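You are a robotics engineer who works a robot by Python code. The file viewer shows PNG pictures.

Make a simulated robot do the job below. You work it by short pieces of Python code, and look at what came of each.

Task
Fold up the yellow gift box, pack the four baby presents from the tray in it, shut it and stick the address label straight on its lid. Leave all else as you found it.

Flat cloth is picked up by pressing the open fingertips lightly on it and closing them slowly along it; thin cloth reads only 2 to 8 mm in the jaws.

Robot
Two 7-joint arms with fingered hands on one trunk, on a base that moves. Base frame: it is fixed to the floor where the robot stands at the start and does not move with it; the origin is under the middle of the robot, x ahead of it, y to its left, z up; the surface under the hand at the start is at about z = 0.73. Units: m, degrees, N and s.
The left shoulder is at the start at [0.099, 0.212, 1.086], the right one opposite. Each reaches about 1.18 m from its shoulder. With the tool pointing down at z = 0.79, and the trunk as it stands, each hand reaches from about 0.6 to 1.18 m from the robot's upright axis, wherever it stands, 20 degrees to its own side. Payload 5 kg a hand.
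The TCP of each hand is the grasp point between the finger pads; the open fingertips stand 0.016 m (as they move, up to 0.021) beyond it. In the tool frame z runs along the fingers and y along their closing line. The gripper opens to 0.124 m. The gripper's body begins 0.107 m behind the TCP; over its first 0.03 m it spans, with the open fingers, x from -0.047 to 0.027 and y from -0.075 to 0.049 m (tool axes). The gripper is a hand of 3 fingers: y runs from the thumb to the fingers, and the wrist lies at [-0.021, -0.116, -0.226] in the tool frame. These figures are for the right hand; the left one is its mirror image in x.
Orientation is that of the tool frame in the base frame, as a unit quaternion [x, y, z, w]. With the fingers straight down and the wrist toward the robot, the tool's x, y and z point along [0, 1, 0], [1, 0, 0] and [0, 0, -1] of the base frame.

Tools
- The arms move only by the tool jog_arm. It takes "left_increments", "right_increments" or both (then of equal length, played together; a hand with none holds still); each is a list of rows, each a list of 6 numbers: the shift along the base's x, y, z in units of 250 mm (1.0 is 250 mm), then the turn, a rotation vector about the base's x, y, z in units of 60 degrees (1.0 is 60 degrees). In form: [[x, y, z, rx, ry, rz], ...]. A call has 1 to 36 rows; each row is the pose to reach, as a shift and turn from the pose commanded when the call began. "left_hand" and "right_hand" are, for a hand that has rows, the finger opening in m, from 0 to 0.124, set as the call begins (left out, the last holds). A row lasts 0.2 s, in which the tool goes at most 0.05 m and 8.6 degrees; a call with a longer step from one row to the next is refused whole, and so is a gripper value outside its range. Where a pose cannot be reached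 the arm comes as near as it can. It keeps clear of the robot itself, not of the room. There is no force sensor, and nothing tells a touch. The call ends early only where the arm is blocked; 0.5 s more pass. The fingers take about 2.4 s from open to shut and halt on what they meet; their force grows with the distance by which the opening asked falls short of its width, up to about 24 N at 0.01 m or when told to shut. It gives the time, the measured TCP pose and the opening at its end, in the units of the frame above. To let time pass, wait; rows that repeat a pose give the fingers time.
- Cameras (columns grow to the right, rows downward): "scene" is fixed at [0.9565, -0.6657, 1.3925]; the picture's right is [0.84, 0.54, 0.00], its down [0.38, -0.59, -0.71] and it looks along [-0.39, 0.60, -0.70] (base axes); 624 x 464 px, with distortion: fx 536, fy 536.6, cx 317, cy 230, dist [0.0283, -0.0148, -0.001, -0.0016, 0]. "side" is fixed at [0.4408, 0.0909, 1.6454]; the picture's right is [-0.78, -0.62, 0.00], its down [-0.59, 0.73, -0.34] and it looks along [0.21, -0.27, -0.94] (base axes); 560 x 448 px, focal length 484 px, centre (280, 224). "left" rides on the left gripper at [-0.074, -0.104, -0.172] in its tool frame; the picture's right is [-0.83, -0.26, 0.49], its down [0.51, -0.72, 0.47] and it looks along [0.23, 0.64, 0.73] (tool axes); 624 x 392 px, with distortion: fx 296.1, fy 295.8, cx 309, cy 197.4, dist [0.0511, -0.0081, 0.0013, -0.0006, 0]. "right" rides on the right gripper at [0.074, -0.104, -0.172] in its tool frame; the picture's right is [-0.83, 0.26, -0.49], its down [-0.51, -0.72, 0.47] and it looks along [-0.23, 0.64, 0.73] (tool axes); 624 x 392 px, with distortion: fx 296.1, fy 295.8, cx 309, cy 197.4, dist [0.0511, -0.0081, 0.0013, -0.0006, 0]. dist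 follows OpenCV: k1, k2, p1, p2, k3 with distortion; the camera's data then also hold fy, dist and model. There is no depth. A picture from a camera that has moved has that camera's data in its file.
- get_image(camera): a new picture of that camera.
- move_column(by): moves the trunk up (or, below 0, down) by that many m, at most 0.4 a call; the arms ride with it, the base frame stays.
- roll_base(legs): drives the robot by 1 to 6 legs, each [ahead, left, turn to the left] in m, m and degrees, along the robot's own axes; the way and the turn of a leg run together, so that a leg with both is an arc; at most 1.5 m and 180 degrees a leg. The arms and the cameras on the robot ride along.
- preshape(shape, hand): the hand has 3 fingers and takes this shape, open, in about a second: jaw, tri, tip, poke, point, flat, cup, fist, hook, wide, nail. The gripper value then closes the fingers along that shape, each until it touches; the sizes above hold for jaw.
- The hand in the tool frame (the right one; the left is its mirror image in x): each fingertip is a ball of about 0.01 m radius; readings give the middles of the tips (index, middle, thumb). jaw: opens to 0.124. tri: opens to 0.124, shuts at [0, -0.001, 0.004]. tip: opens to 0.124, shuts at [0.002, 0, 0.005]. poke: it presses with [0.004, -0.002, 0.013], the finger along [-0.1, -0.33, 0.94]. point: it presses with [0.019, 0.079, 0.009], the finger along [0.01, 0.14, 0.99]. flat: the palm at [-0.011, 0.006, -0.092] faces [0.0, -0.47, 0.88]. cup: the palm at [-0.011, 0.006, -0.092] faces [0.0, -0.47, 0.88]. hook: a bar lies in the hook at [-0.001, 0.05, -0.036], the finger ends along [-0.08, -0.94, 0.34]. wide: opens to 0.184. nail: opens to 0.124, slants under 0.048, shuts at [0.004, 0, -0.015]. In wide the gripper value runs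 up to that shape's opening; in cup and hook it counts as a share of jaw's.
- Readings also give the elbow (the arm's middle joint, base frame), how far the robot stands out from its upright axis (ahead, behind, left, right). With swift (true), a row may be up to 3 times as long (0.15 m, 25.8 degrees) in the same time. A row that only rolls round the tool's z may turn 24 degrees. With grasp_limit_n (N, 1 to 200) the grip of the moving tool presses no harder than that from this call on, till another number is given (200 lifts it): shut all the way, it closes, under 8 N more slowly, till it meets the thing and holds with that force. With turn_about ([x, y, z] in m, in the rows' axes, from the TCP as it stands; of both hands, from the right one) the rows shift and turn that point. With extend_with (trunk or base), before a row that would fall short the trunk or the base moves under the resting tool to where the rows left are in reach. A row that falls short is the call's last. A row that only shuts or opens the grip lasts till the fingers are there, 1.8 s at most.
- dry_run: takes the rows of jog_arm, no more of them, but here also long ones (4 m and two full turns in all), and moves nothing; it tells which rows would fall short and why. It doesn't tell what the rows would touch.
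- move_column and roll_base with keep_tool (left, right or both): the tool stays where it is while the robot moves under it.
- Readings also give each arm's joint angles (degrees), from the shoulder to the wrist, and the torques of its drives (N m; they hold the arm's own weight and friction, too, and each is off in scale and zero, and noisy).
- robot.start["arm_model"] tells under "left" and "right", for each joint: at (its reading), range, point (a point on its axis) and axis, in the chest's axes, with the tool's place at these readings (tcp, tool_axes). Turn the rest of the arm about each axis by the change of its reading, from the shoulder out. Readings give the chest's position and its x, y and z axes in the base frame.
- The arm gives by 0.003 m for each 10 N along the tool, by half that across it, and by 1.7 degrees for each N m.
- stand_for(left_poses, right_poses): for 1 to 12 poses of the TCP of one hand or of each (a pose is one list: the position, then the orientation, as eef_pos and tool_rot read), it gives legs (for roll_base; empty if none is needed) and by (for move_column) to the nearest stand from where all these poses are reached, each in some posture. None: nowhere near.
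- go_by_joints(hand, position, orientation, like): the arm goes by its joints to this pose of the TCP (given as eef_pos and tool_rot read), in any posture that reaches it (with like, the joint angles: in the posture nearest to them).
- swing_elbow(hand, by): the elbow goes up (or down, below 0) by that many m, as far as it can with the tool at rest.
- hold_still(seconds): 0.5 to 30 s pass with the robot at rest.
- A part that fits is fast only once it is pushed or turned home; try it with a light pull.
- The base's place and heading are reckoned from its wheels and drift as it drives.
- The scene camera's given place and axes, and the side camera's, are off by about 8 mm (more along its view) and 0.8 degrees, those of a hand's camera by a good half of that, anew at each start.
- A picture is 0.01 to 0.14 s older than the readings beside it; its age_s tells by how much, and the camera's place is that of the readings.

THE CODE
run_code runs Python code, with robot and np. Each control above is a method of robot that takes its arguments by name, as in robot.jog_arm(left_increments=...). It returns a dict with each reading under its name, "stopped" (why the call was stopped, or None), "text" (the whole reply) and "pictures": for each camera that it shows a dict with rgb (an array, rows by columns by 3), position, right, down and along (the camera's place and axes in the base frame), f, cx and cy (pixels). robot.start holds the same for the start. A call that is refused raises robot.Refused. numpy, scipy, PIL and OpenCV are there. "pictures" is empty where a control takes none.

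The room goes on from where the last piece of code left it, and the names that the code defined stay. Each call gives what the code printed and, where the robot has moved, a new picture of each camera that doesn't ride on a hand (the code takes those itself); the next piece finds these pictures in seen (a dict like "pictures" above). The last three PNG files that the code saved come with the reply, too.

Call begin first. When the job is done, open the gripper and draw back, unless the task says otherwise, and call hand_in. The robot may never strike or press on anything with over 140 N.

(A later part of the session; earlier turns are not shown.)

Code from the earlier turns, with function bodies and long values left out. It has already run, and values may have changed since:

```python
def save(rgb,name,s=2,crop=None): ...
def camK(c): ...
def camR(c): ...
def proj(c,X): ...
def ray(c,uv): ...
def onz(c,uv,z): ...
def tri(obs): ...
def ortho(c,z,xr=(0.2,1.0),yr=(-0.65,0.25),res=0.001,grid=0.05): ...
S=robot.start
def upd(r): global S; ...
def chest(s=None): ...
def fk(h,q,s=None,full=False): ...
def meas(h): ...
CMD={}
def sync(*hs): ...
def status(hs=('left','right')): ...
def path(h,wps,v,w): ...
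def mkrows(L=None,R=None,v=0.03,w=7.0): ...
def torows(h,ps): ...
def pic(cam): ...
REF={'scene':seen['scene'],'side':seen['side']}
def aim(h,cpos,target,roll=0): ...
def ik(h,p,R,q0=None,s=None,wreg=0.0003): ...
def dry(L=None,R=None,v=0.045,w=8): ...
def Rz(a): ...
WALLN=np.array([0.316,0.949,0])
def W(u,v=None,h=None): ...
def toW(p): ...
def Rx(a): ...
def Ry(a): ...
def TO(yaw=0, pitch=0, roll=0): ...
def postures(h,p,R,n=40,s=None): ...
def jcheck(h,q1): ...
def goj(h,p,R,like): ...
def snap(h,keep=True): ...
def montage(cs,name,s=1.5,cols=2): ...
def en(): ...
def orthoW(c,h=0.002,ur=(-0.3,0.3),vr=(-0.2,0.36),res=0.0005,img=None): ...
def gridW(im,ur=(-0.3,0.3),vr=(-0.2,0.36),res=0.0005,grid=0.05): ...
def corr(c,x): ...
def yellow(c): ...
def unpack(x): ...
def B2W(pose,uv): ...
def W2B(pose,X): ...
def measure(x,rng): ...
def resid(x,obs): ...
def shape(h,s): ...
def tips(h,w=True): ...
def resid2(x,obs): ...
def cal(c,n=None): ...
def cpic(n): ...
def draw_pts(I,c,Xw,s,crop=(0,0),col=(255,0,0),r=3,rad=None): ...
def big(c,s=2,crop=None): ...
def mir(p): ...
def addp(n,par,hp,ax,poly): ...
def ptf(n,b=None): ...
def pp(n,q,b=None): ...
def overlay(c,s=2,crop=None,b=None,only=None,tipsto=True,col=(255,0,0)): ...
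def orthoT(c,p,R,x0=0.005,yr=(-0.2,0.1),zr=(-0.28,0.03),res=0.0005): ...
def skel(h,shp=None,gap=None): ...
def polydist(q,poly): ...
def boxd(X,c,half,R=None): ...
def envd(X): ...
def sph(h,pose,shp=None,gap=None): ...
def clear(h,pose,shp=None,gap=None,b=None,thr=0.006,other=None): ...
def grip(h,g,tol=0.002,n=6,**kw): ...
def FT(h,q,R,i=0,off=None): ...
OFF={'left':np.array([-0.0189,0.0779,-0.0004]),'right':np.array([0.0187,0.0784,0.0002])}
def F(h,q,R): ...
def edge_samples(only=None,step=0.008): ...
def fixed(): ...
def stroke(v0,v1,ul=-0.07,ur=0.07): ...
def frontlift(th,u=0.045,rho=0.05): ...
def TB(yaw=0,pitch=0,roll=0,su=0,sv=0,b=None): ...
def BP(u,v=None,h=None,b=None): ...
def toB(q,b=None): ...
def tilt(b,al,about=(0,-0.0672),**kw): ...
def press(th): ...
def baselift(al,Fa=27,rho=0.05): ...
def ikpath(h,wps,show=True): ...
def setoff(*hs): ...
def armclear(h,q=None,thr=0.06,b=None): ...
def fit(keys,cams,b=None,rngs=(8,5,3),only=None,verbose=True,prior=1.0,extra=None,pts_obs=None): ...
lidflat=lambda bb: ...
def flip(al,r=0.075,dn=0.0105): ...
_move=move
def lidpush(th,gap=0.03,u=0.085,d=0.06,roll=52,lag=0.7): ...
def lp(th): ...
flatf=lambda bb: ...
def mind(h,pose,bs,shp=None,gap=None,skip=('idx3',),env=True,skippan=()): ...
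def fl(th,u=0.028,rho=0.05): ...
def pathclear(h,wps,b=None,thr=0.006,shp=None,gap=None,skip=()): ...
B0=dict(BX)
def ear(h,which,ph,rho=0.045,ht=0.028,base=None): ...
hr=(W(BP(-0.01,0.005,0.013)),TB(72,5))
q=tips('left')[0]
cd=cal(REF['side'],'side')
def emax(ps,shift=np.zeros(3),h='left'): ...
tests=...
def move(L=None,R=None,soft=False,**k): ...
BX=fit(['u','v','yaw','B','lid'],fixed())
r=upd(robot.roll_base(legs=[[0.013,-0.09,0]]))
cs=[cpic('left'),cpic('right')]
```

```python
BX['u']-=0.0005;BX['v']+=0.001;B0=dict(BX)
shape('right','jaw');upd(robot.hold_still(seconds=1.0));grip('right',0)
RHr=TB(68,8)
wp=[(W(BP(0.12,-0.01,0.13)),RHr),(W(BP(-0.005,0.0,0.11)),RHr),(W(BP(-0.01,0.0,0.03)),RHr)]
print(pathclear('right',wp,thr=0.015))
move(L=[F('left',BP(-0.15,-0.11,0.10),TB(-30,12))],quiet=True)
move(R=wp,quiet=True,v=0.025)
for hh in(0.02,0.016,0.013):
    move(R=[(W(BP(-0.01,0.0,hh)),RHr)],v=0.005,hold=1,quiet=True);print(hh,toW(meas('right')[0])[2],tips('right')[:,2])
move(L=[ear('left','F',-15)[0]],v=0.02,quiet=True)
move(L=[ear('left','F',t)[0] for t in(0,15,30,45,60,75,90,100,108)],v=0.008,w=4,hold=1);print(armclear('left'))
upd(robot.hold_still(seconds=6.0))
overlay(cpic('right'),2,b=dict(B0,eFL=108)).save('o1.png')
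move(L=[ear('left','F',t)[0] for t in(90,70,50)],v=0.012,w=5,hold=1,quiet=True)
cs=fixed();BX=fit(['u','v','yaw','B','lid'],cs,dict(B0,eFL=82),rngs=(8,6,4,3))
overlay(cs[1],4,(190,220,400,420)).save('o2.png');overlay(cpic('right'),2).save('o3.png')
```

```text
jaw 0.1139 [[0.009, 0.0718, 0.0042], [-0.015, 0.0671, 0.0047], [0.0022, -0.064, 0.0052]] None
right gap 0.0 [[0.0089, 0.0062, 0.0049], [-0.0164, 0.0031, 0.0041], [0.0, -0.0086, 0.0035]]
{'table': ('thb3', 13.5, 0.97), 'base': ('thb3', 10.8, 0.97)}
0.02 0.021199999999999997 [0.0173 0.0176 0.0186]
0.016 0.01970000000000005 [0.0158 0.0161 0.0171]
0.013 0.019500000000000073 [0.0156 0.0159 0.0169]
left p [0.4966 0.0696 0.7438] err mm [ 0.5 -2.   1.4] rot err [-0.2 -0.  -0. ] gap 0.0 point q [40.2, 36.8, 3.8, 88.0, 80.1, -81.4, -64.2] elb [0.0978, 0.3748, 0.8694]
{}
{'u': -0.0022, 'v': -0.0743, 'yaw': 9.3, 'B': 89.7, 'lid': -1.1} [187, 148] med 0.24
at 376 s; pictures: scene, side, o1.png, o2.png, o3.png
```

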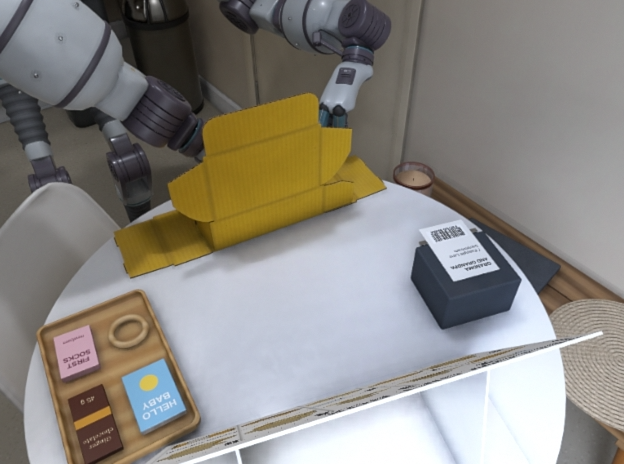

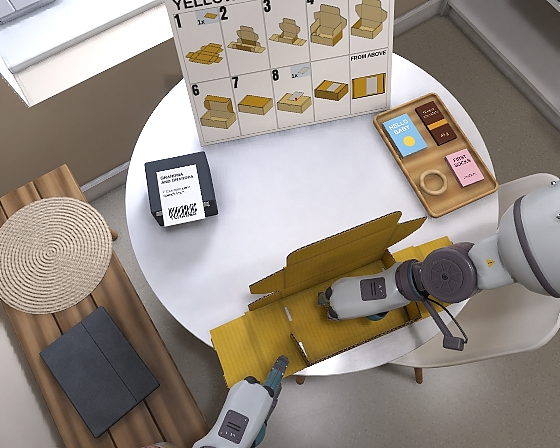

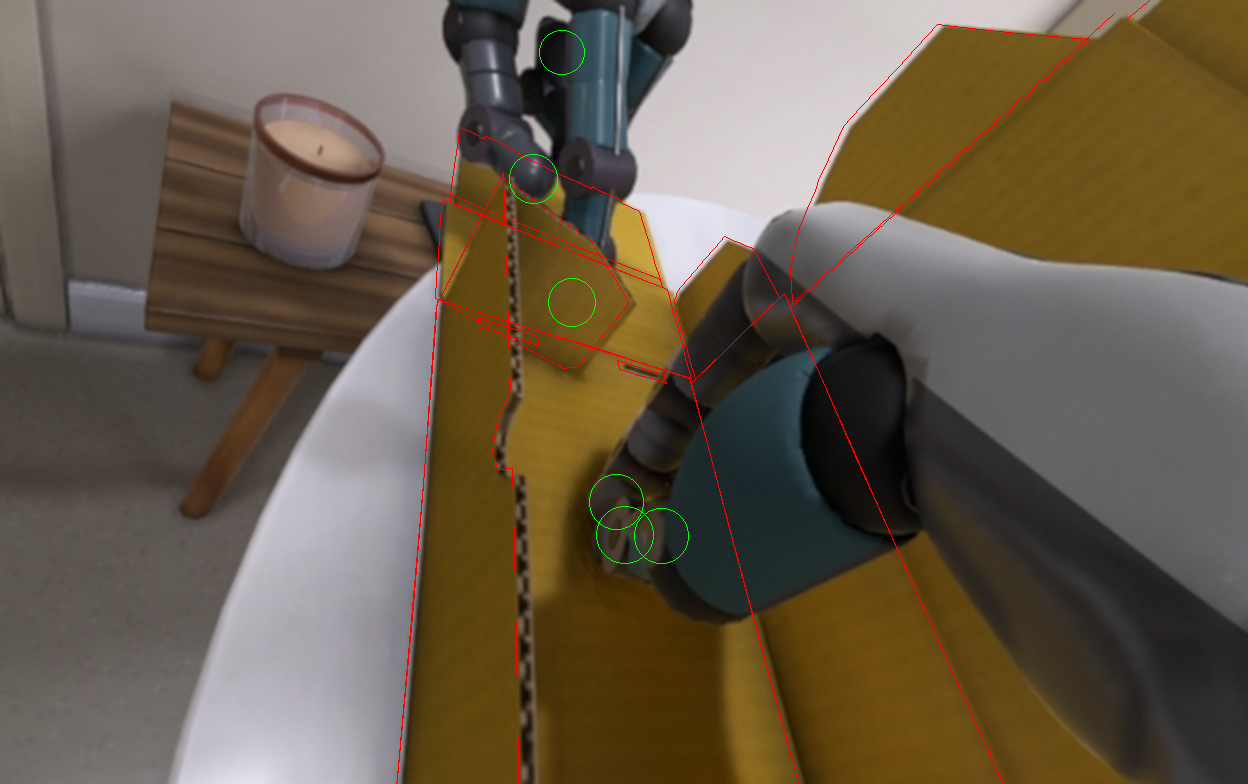

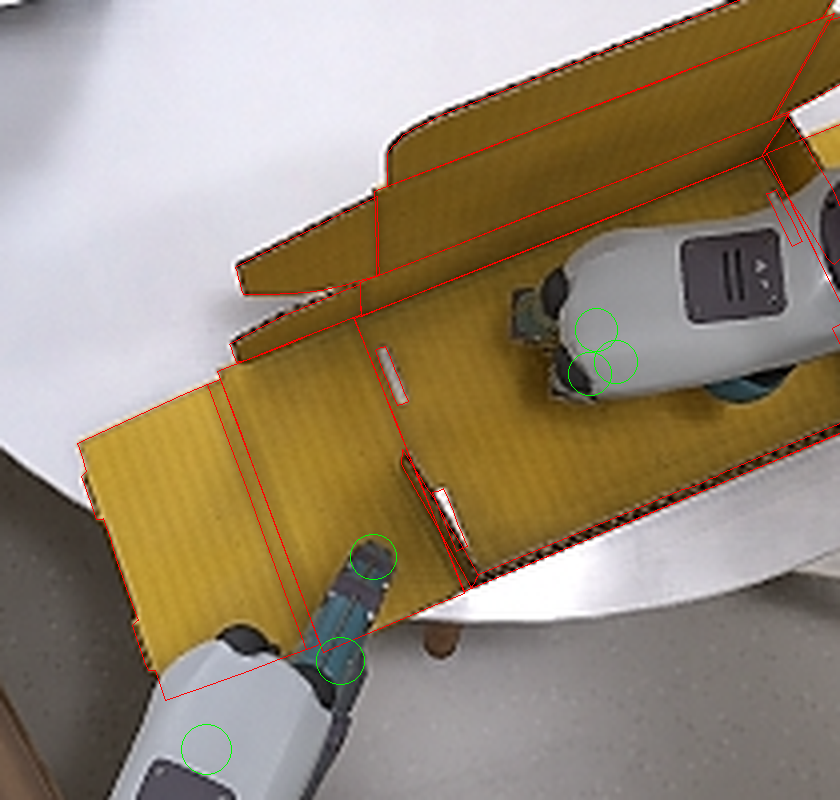

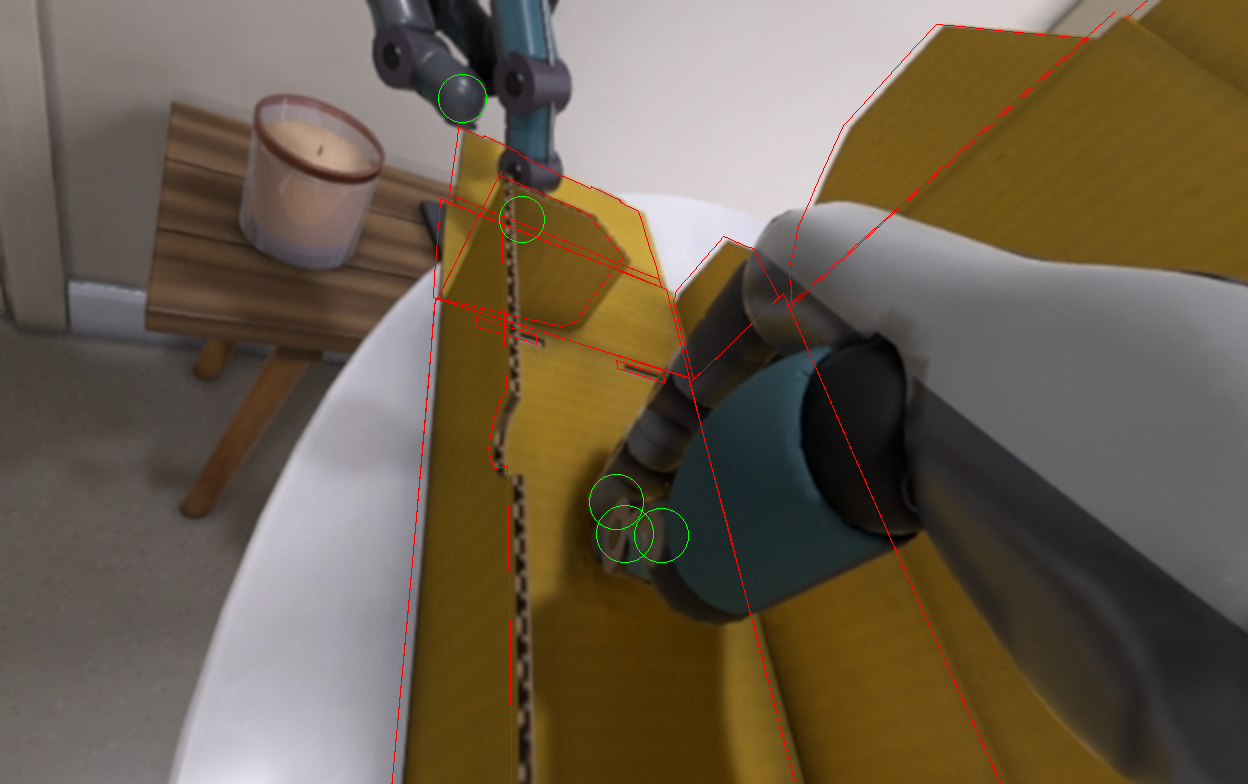

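```python
B0=dict(BX)
move(R=[(W(BP(-0.01,0.0,0.015,B0)),RHr)],v=0.005,quiet=True)
wp=[F('left',BP(-0.195,-0.01,0.05),TB(-60,10)),F('left',BP(-0.195,0.098,0.05),TB(-74,10)),ear('left','B',-15)[0]]
print(pathclear('left',wp,thr=0.012));ikpath('left',wp)
move(L=wp,v=0.02,quiet=True)
move(L=[ear('left','B',t)[0] for t in(0,15,30,45,60,75,90,100,108)],v=0.008,w=4,hold=1);print(armclear('left'))
upd(robot.hold_still(seconds=6.0))
move(L=[ear('left','B',t)[0] for t in(90,70,50)],v=0.012,w=5,hold=1,quiet=True)
move(L=[F('left',BP(-0.2,-0.02,0.07),TB(-45,12)),F('left',BP(-0.2,-0.11,0.06),TB(-20,30))],v=0.025)
cs=fixed();BX=fit(['u','v','yaw','B','lid','eBL'],cs,dict(B0,eBL=82),rngs=(8,6,4,3))
overlay(cs[1],4,(190,220,400,420)).save('o2.png');overlay(cpic('right'),2).save('o3.png');overlay(cpic('left'),2).save('o1.png')
```

```text
{'eBL': ('thb3', 6.6, 0.96)}
   [ 46.  40.   6.  78.  81. -88. -71.] 0.0 0.0 [-0.2  -0.62  0.17] {}
   [ 77.  33.  -8.  38.  74. -96. -95.] 0.0 0.0 [-0.18 -0.43  0.27] {}
   [ 70.  32.  -7.  48.  75. -94. -90.] 0.0 0.0 [-0.17 -0.45  0.23] {}
left p [0.5334 0.0509 0.7482] err mm [ 0.3 -1.4  2.5] rot err [ 0.1 -0.   0. ] gap 0.0 point q [47.5, 35.9, -0.3, 81.7, 77.4, -83.1, -65.0] elb [0.1397, 0.3473, 0.8809]
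{}
left p [0.4172 0.185  0.7528] err mm [ 0.1 -1.9  2.3] rot err [ 0.1 -0.2 -0. ] gap 0.1191 point q [9.8, 21.5, 32.6, 111.4, 76.9, -56.1, -52.0] elb [-0.1409, 0.3906, 0.8053]
{'u': -0.0023, 'v': -0.0751, 'yaw': 9.8, 'B': 91.0, 'lid': -1.1, 'eBL': 82.0} [188, 178] med 0.22
at 394 s; pictures: scene, side, o2.png, o3.png, o1.png
```

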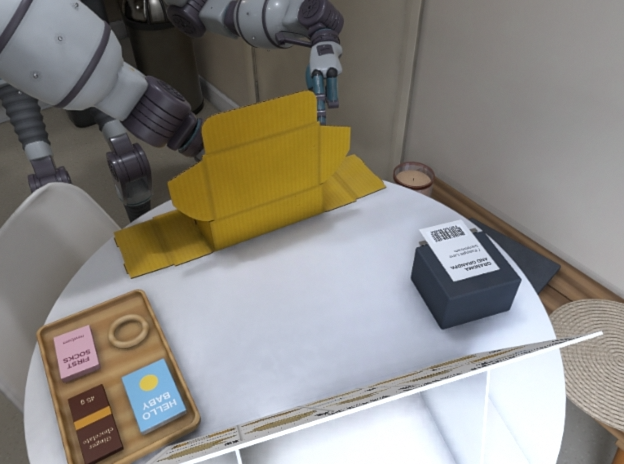

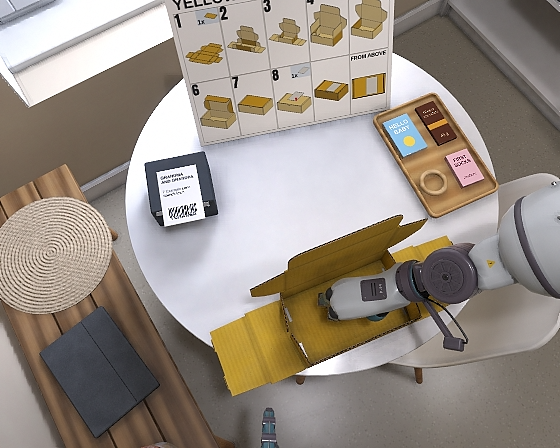

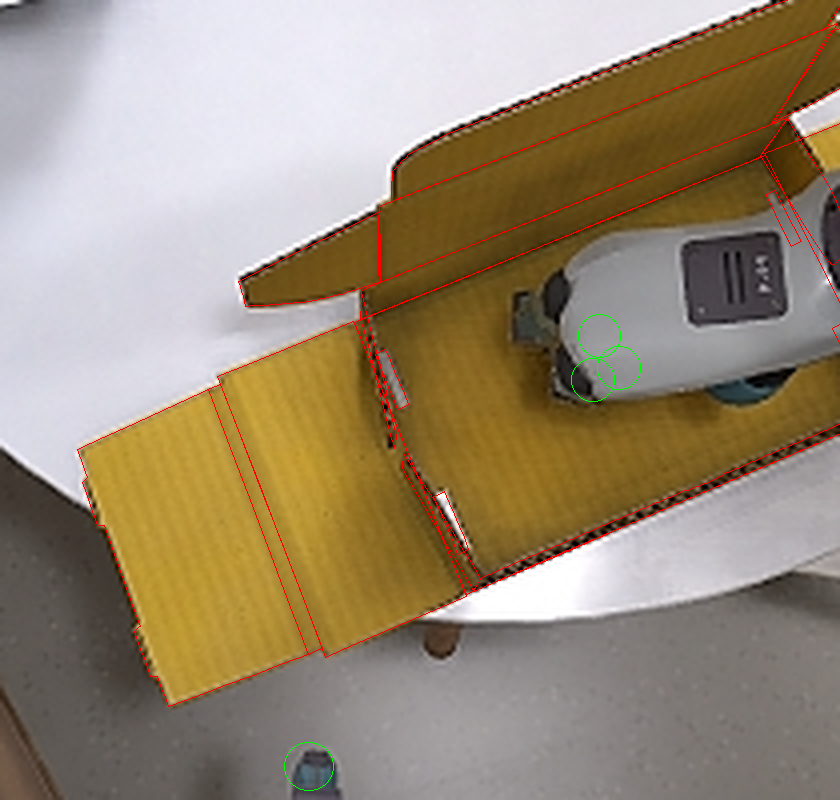

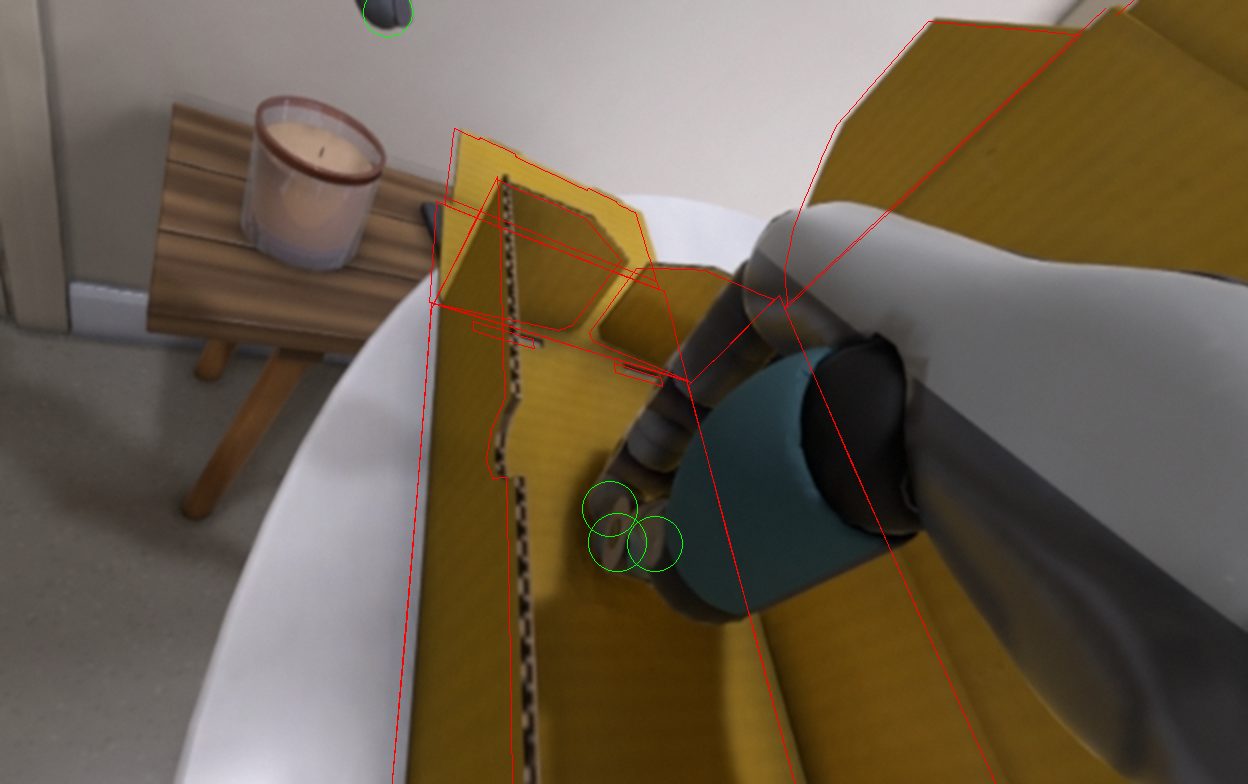

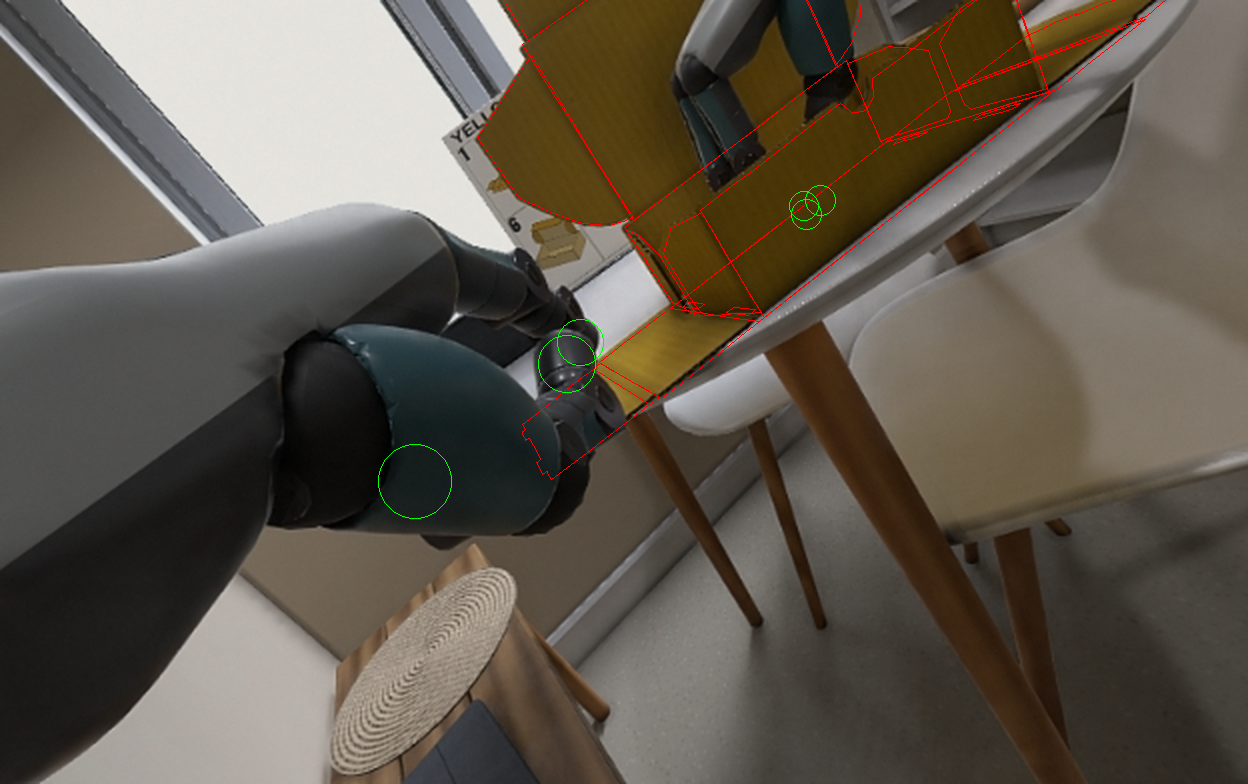

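```python
BX['F']=91.5;BX['eBL']=84;BX['eFL']=84;B0=dict(BX);setoff('left');print(OFF)
def sidelift(h,th,r=0.10,v_=-0.04):
    sg=1 if h=='right' else -1; sd='R' if sg>0 else 'L'; bb=dict(B0,**{'s'+sd:th})
    q=pp('i'+sd,[sg*(0.109+r),v_,-0.0115],bb)
    return F(h,q,TB(sg*np.interp(th,[0,90],[30,35]),np.interp(th,[0,20,50,90],[58,52,35,25]),b=B0)),bb
for th in(-10,0,15,30,50,70,90):
    ps,bb=sidelift('left',th);bb['sL']=max(0,th);print(th,clear('left',ps,b=bb,thr=0.012,other=(meas('right'),)),emax(ps))
wp=[F('left',BP(-0.225,-0.105,0.0),TB(-28,52)),F('left',BP(-0.225,-0.095,-0.032),TB(-30,58)),sidelift('left',-12)[0]]
print(pathclear('left',wp,thr=0.012));ikpath('left',wp+[sidelift('left',t)[0] for t in(30,90)]);
print([toW(W(sidelift('left',-12)[0][0]*0)) for _ in ()],sph('left',sidelift('left',-12)[0])[1][:,2].min())
```

```text
{'left': array([-0.0186,  0.0765, -0.0005]), 'right': array([0.0187, 0.0776, 0.0003])}
-10 {'table': ('idx3', 7.0), 'iL': ('idx2', 5.7)} (0.509, 0.801, 0.923)
0 {'table': ('idx3', 9.2), 'iL': ('idx2', -9.8)} (0.518, 0.791, 0.923)
15 {'iL': ('idx2', -8.8)} (0.539, 0.759, 0.923)
30 {'iL': ('idx2', -7.2)} (0.559, 0.718, 0.923)
50 {'iL': ('idx2', -3.9)} (0.575, 0.662, 0.923)
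70 {'iL': ('idx3', -2.2)} (0.579, 0.627, 0.923)
90 {'iL': ('idx3', -1.7)} (0.578, 0.598, 0.923)
{'iL': ('idx2', 9.1, 0.95), 'table': ('idx3', 6.3, 0.95)}
   [ 22.  12.  41.  83. 102. -72. -92.] 0.0 0.0 [ 0.02 -0.74  0.04] {}
   [  28.   12.   42.   71.  107.  -77. -102.] 0.0 0.0 [ 0.01 -0.7   0.04] {}
   [  32.   12.   39.   68.  105.  -75. -103.] 0.0 0.0 [ 0.01 -0.66  0.04] {}
   [ 28.  16.  36.  87.  93. -70. -81.] 0.0 0.0 [-0.01 -0.7   0.05] {}
   [ 28.  20.  27. 108.  69. -77. -50.] 0.0 0.0 [-0.04 -0.71  0.06] {}
[] -0.09358032849352782
at 394 s; pictures: none, as the robot has not moved
```

```python
X,e=tri([(cpic('right'),(161,76)),(cal(REF['scene'],'scene'),(414,179))]);print('candle',toW(X),e)
upd(robot.swing_elbow(hand='left',by=0.12));print(en(),S['left_joint angles'])
move(L=wp,v=0.015,quiet=True);print(toB(tips('left')[0]),armclear('left'))
move(L=[sidelift('left',t)[0] for t in(0,8,16,24,32,40,48,55)],v=0.008,w=4,hold=1)
cs=fixed()+[cpic('right')];b=fit(['u','v','yaw','sL','tL','B','lid'],cs,dict(B0,sL=55),rngs=(12,8,6,4,3))
overlay(cs[1],4,(190,220,400,420),b).save('o2.png');overlay(cs[2],2,b=b).save('o3.png');overlay(cpic('left'),2,b=b).save('o1.png')
```

```text
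candle [-0.449  -0.276  -0.1939] [0.0021084768852476926, 0.0021084768852478977]
0.472 [-3.0, 43.4, 20.9, 111.5, 89.6, -30.6, -47.4]
[-0.2045 -0.0398 -0.0291] {}
left p [0.4813 0.1326 0.7639] err mm [ 0.6 -1.5 -0. ] rot err [-0.1 -0.   0.1] gap 0.1191 point q [14.7, 43.5, 13.3, 99.2, 102.9, -43.4, -63.7] elb [-0.02, 0.487, 0.8892]
{'u': -0.0026, 'v': -0.0738, 'yaw': 9.5, 'sL': 54.3, 'tL': 9.1, 'B': 87.6, 'lid': -1.5} [170, 165, 68] med 0.41
at 403 s; pictures: scene, side, o2.png, o3.png, o1.png
```

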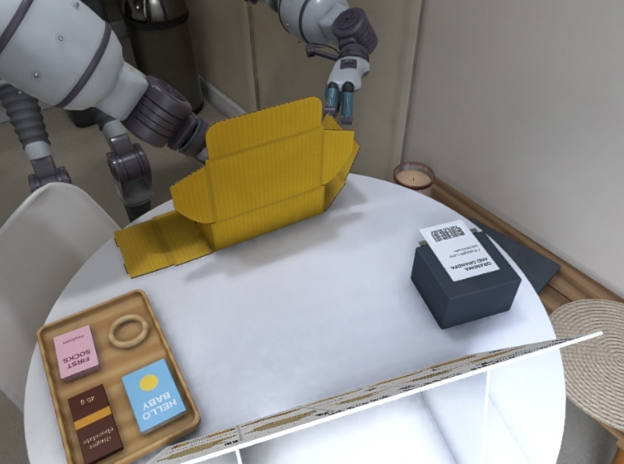

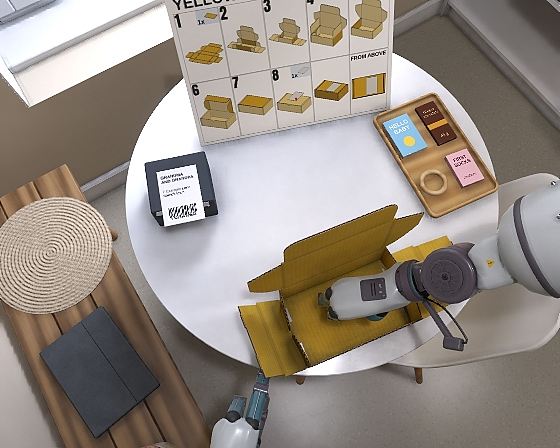

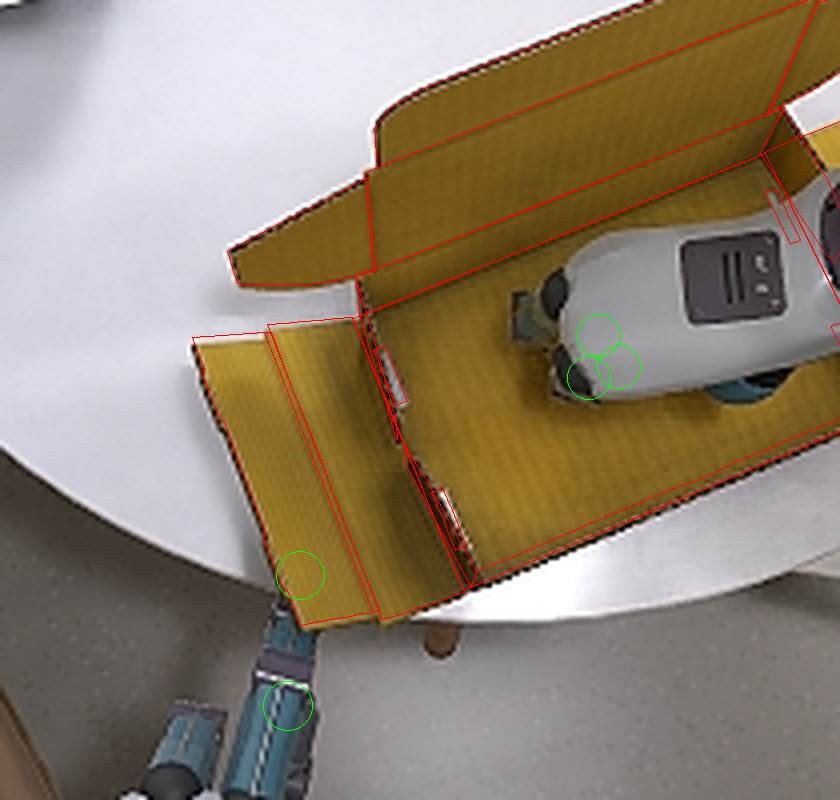

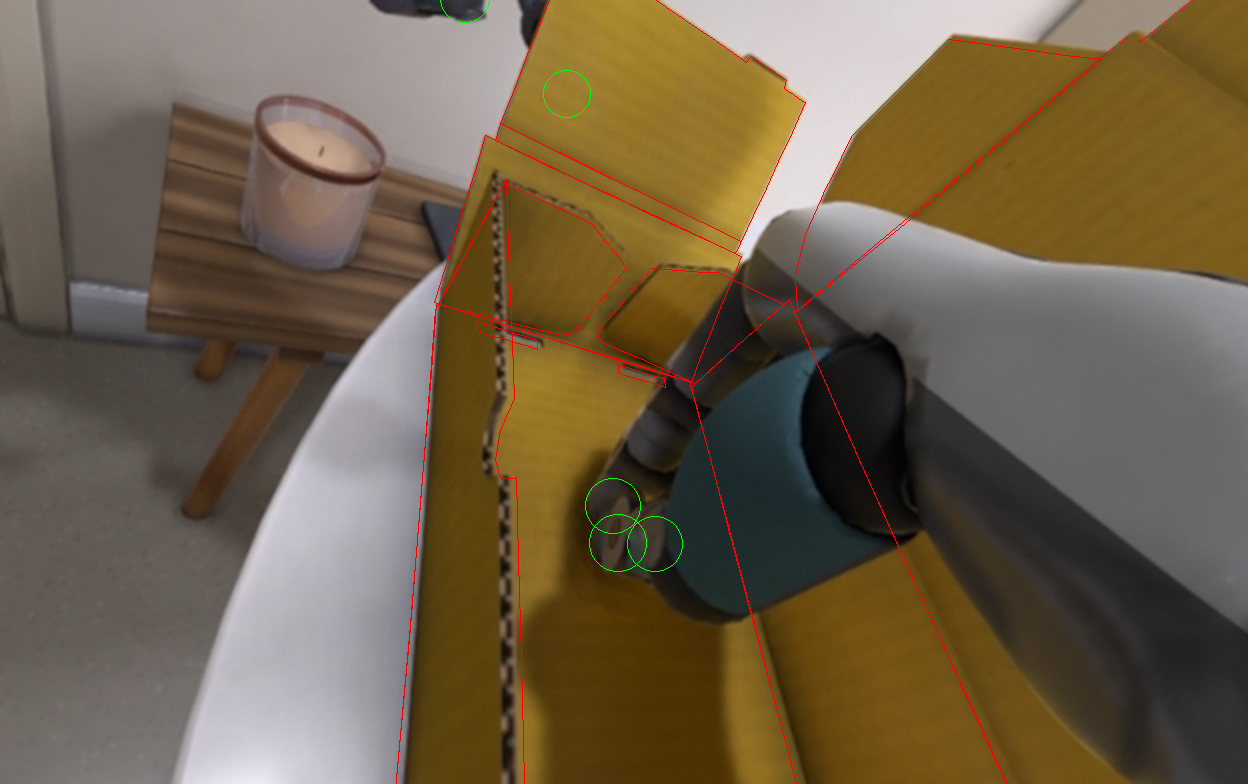

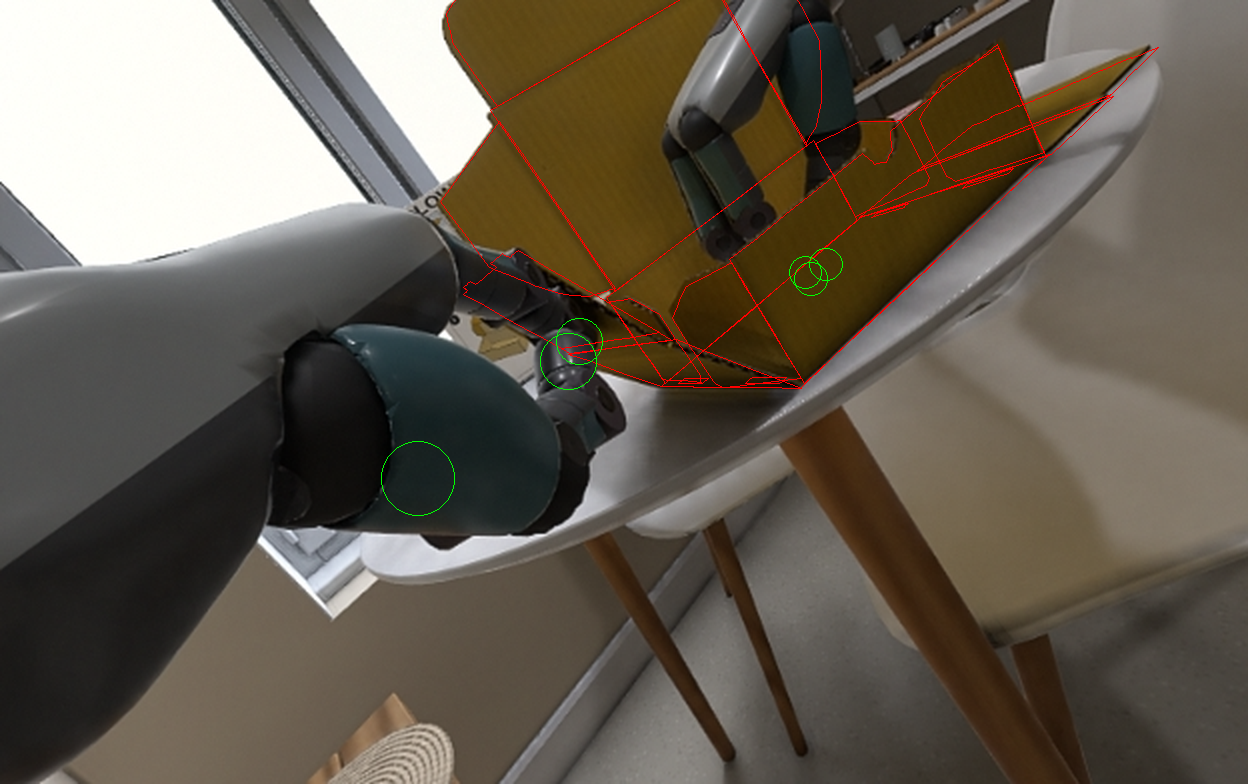

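```python
move(L=[sidelift('left',t,v_=v_)[0] for t,v_ in((62,-0.038),(70,-0.035),(78,-0.032),(85,-0.03),(92,-0.03),(97,-0.03))],v=0.008,w=4,hold=1)
upd(robot.hold_still(seconds=3.0))
cs=fixed()+[cpic('left')];b=fit(['u','v','yaw','sL','tL','B','lid'],cs,dict(b,sL=89,tL=25,F=89,eFL=90,eBL=90),rngs=(12,8,6,4,3))
overlay(cs[1],4,(190,220,400,420),b).save('o2.png');overlay(cpic('right'),2,b=b).save('o3.png');overlay(cs[2],2,b=b).save('o1.png')
```

```text
left p [0.4579 0.0752 0.8013] err mm [ 0.7 -0.3  1.9] rot err [-0.1 -0.3  0.4] gap 0.1191 point q [17.7, 52.8, 4.0, 108.8, 87.1, -39.6, -39.5] elb [0.0233, 0.518, 0.9418]
{'u': -0.0032, 'v': -0.0743, 'yaw': 9.7, 'sL': 92.6, 'tL': 25.0, 'B': 87.4, 'lid': -1.4} [185, 154, 114] med 0.39
at 409 s; pictures: scene, side, o2.png, o3.png, o1.png
```

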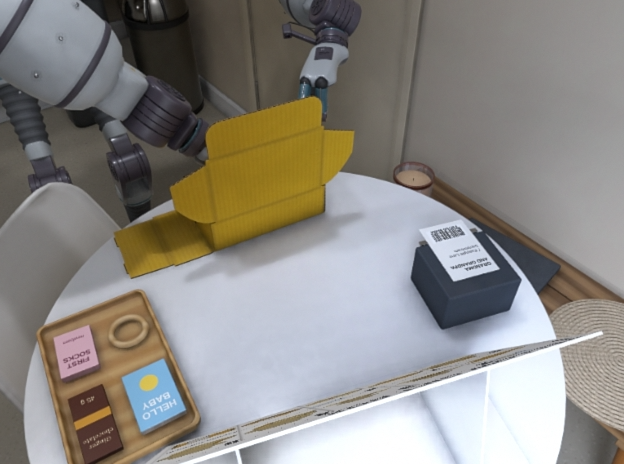

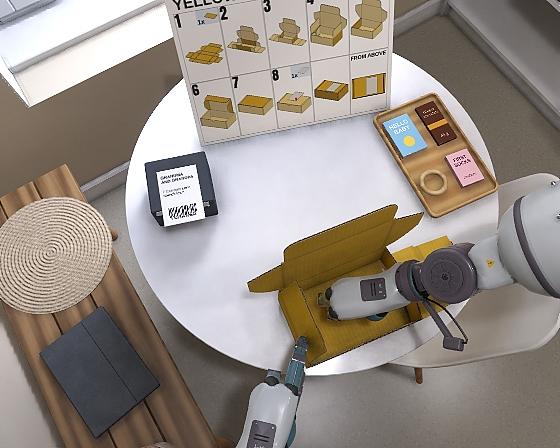

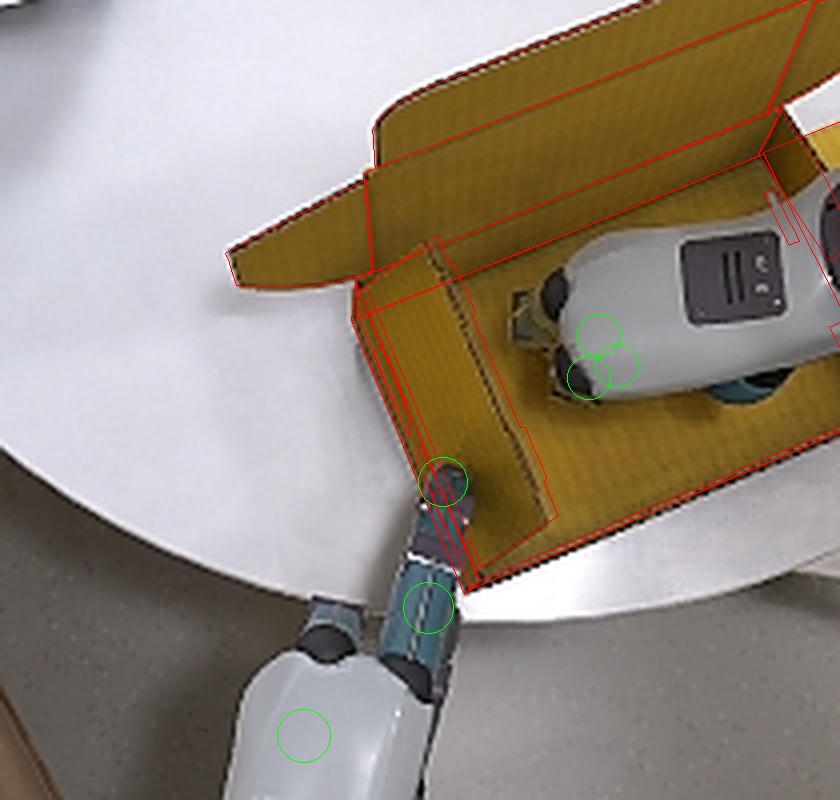

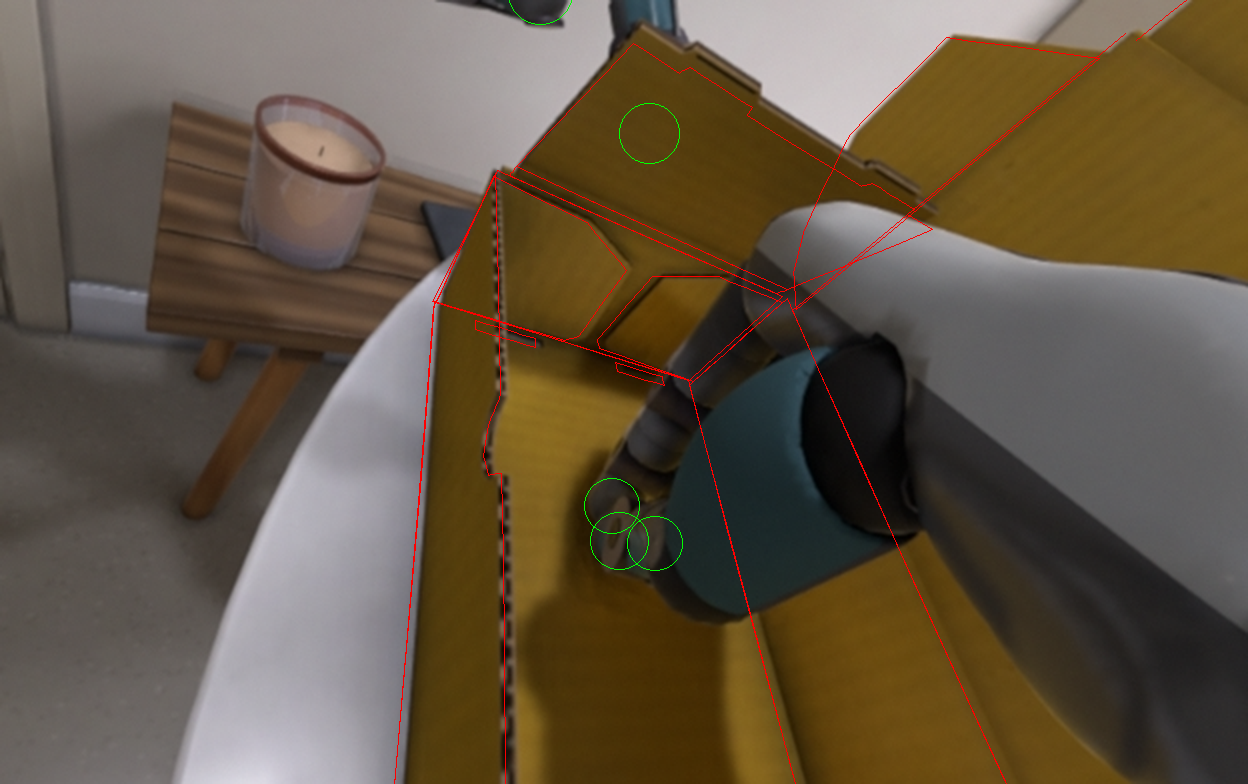

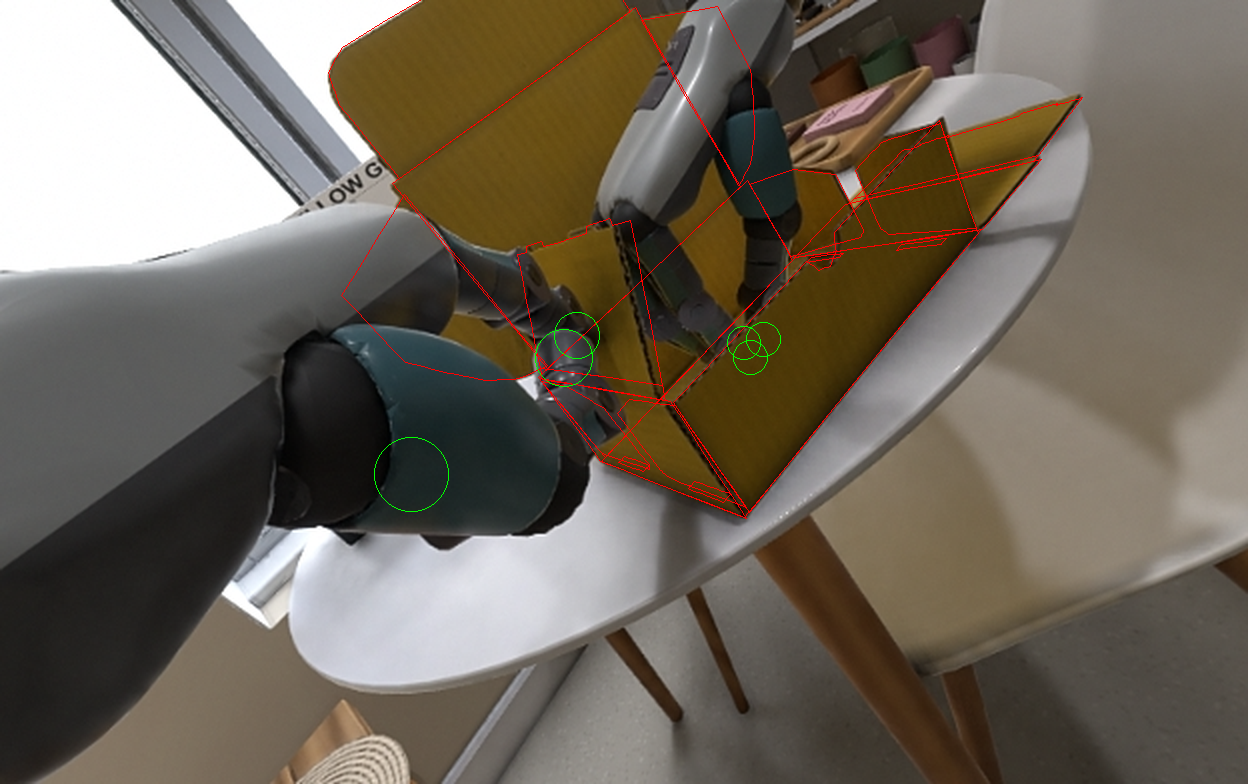

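```python
B0=dict(b,sL=91)
move(L=[F('left',BP(-0.16,-0.04,0.10),TB(-35,22)),F('left',BP(-0.21,-0.04,0.15),TB(-60,15))],v=0.012,quiet=True)
move(R=[(W(BP(-0.01,0.0,0.028)),RHr),(W(BP(0.038,0.0,0.028)),TB(68,0)),(W(BP(0.038,0.0,0.0145)),None)],v=0.008,quiet=True,hold=1)
print(toB(toW(meas('right')[0])),clear('right',meas('right'),thr=0.015))
move(L=[(W(BP(-0.24,-0.02,0.17)),TB(-80,12))],quiet=True)
shape('left','jaw');upd(robot.hold_still(seconds=1.0));grip('left',0.07)
cs=fixed()+[cpic('left')];BX=fit(['u','v','yaw','sL','tL','B','lid'],cs,dict(b,sL=68,tL=10,eFL=85,eBL=85),rngs=(12,8,6,4,3))
overlay(cs[1],4,(190,220,400,420)).save('o2.png');overlay(cpic('right'),2).save('o3.png');overlay(cs[2],2).save('o1.png')
B0=dict(BX,sL=91)
def roll(h,ph,gap=None,x=0.042,s=91,v_=-0.004):
    sg=1 if h=='right' else -1; sd='R' if sg>0 else 'L'; t=min(90,0.55*ph); bb=dict(B0,**{'s'+sd:s,'t'+sd:t,'i'+sd:ph-t})
    q=toB(pp('i'+sd,[sg*(0.1845+x),0,-0.0115],bb),B0);q[1]=v_
    pit=np.interp(ph,[0,105,150,180],[15,15,5,0])
    if gap is None: gap=max(0,(0.1215-sg*q[0])/np.cos(np.radians(pit))-0.021)
    R=TB(sg*88,pit,b=B0)
    return (W(BP(q,b=B0))-R.apply([0,gap/2+0.01,0.005]),R),gap,bb
for ph,g,s in((5,0.07,65),(15,0.07,91),(45,0.07,91),(75,0.07,91),(105,0.07,91),(105,None,91),(120,None,91),(140,None,91),(160,None,91),(180,None,91)):
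    ps,g,bb=roll('left',ph,g,s=s);print(ph,round(g,3),toB(toW(ps[0])).round(3),clear('left',ps,'jaw',g,bb,thr=0.008,other=(meas('right'),)),{k:v for k,v in clear('right',meas('right'),b=bb,thr=0.012).items() if k[-1]=='L'})
```

```text
[0.0371 0.0003 0.0197] {'table': ('thb3', 4.7), 'base': ('thb3', 2.0)}
jaw 0.1175 [[-0.0092, 0.0706, 0.0044], [0.0154, 0.0635, 0.006], [-0.0026, -0.0665, 0.0043]] None
left gap 0.0701 [[-0.0082, 0.0448, 0.005], [0.0153, 0.0458, 0.0053], [-0.0005, -0.0448, 0.0033]]
{'u': -0.0021, 'v': -0.0741, 'yaw': 9.9, 'sL': 61.7, 'tL': 7.1, 'B': 87.9, 'lid': -2.2} [174, 179, 155] med 0.42
5 0.07 [-0.211 -0.006  0.099] {'iL': ('idx2', -2.4)} {}
15 0.07 [-0.151 -0.006  0.114] {'iL': ('idx3', 0.8)} {}
45 0.07 [-0.127 -0.006  0.107] {'iL': ('mid3', 0.7)} {}
75 0.07 [-0.11  -0.006  0.09 ] {'iL': ('mid3', 0.4)} {}
105 0.07 [-0.103 -0.006  0.067] {'iL': ('mid3', 0.1)} {}
105 0.044 [-0.091 -0.005  0.07 ] {'eBL': ('thb3', 4.7), 'eFL': ('thb3', -0.6), 'sL': ('thb3', 1.3), 'tL': ('thb3', 4.8), 'iL': ('mid3', 0.1)} {}
120 0.042 [-0.091 -0.005  0.06 ] {'eBL': ('thb3', 4.0), 'eFL': ('thb3', -1.7), 'sL': ('thb3', 1.1), 'tL': ('thb3', 6.7), 'iL': ('mid3', 0.0)} {}
140 0.035 [-0.094 -0.005  0.048] {'eBL': ('thb3', 3.5), 'eFL': ('thb3', -1.8), 'sL': ('thb3', 0.9), 'tL': ('thb2', 7.3), 'iL': ('mid3', -0.1)} {}
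160 0.024 [-0.099 -0.005  0.038] {'eBL': ('thb3', 3.0), 'eFL': ('thb3', -1.8), 'sL': ('thb3', 0.7), 'iL': ('mid3', -0.2)} {}
180 0.01 [-0.106 -0.005  0.033] {'eBL': ('thb3', 2.6), 'eFL': ('thb3', -1.8), 'sL': ('thb3', 0.7), 'tL': ('mid2', 7.9), 'iL': ('mid3', -0.3)} {}
at 419 s; pictures: scene, side, o2.png, o3.png, o1.png
```

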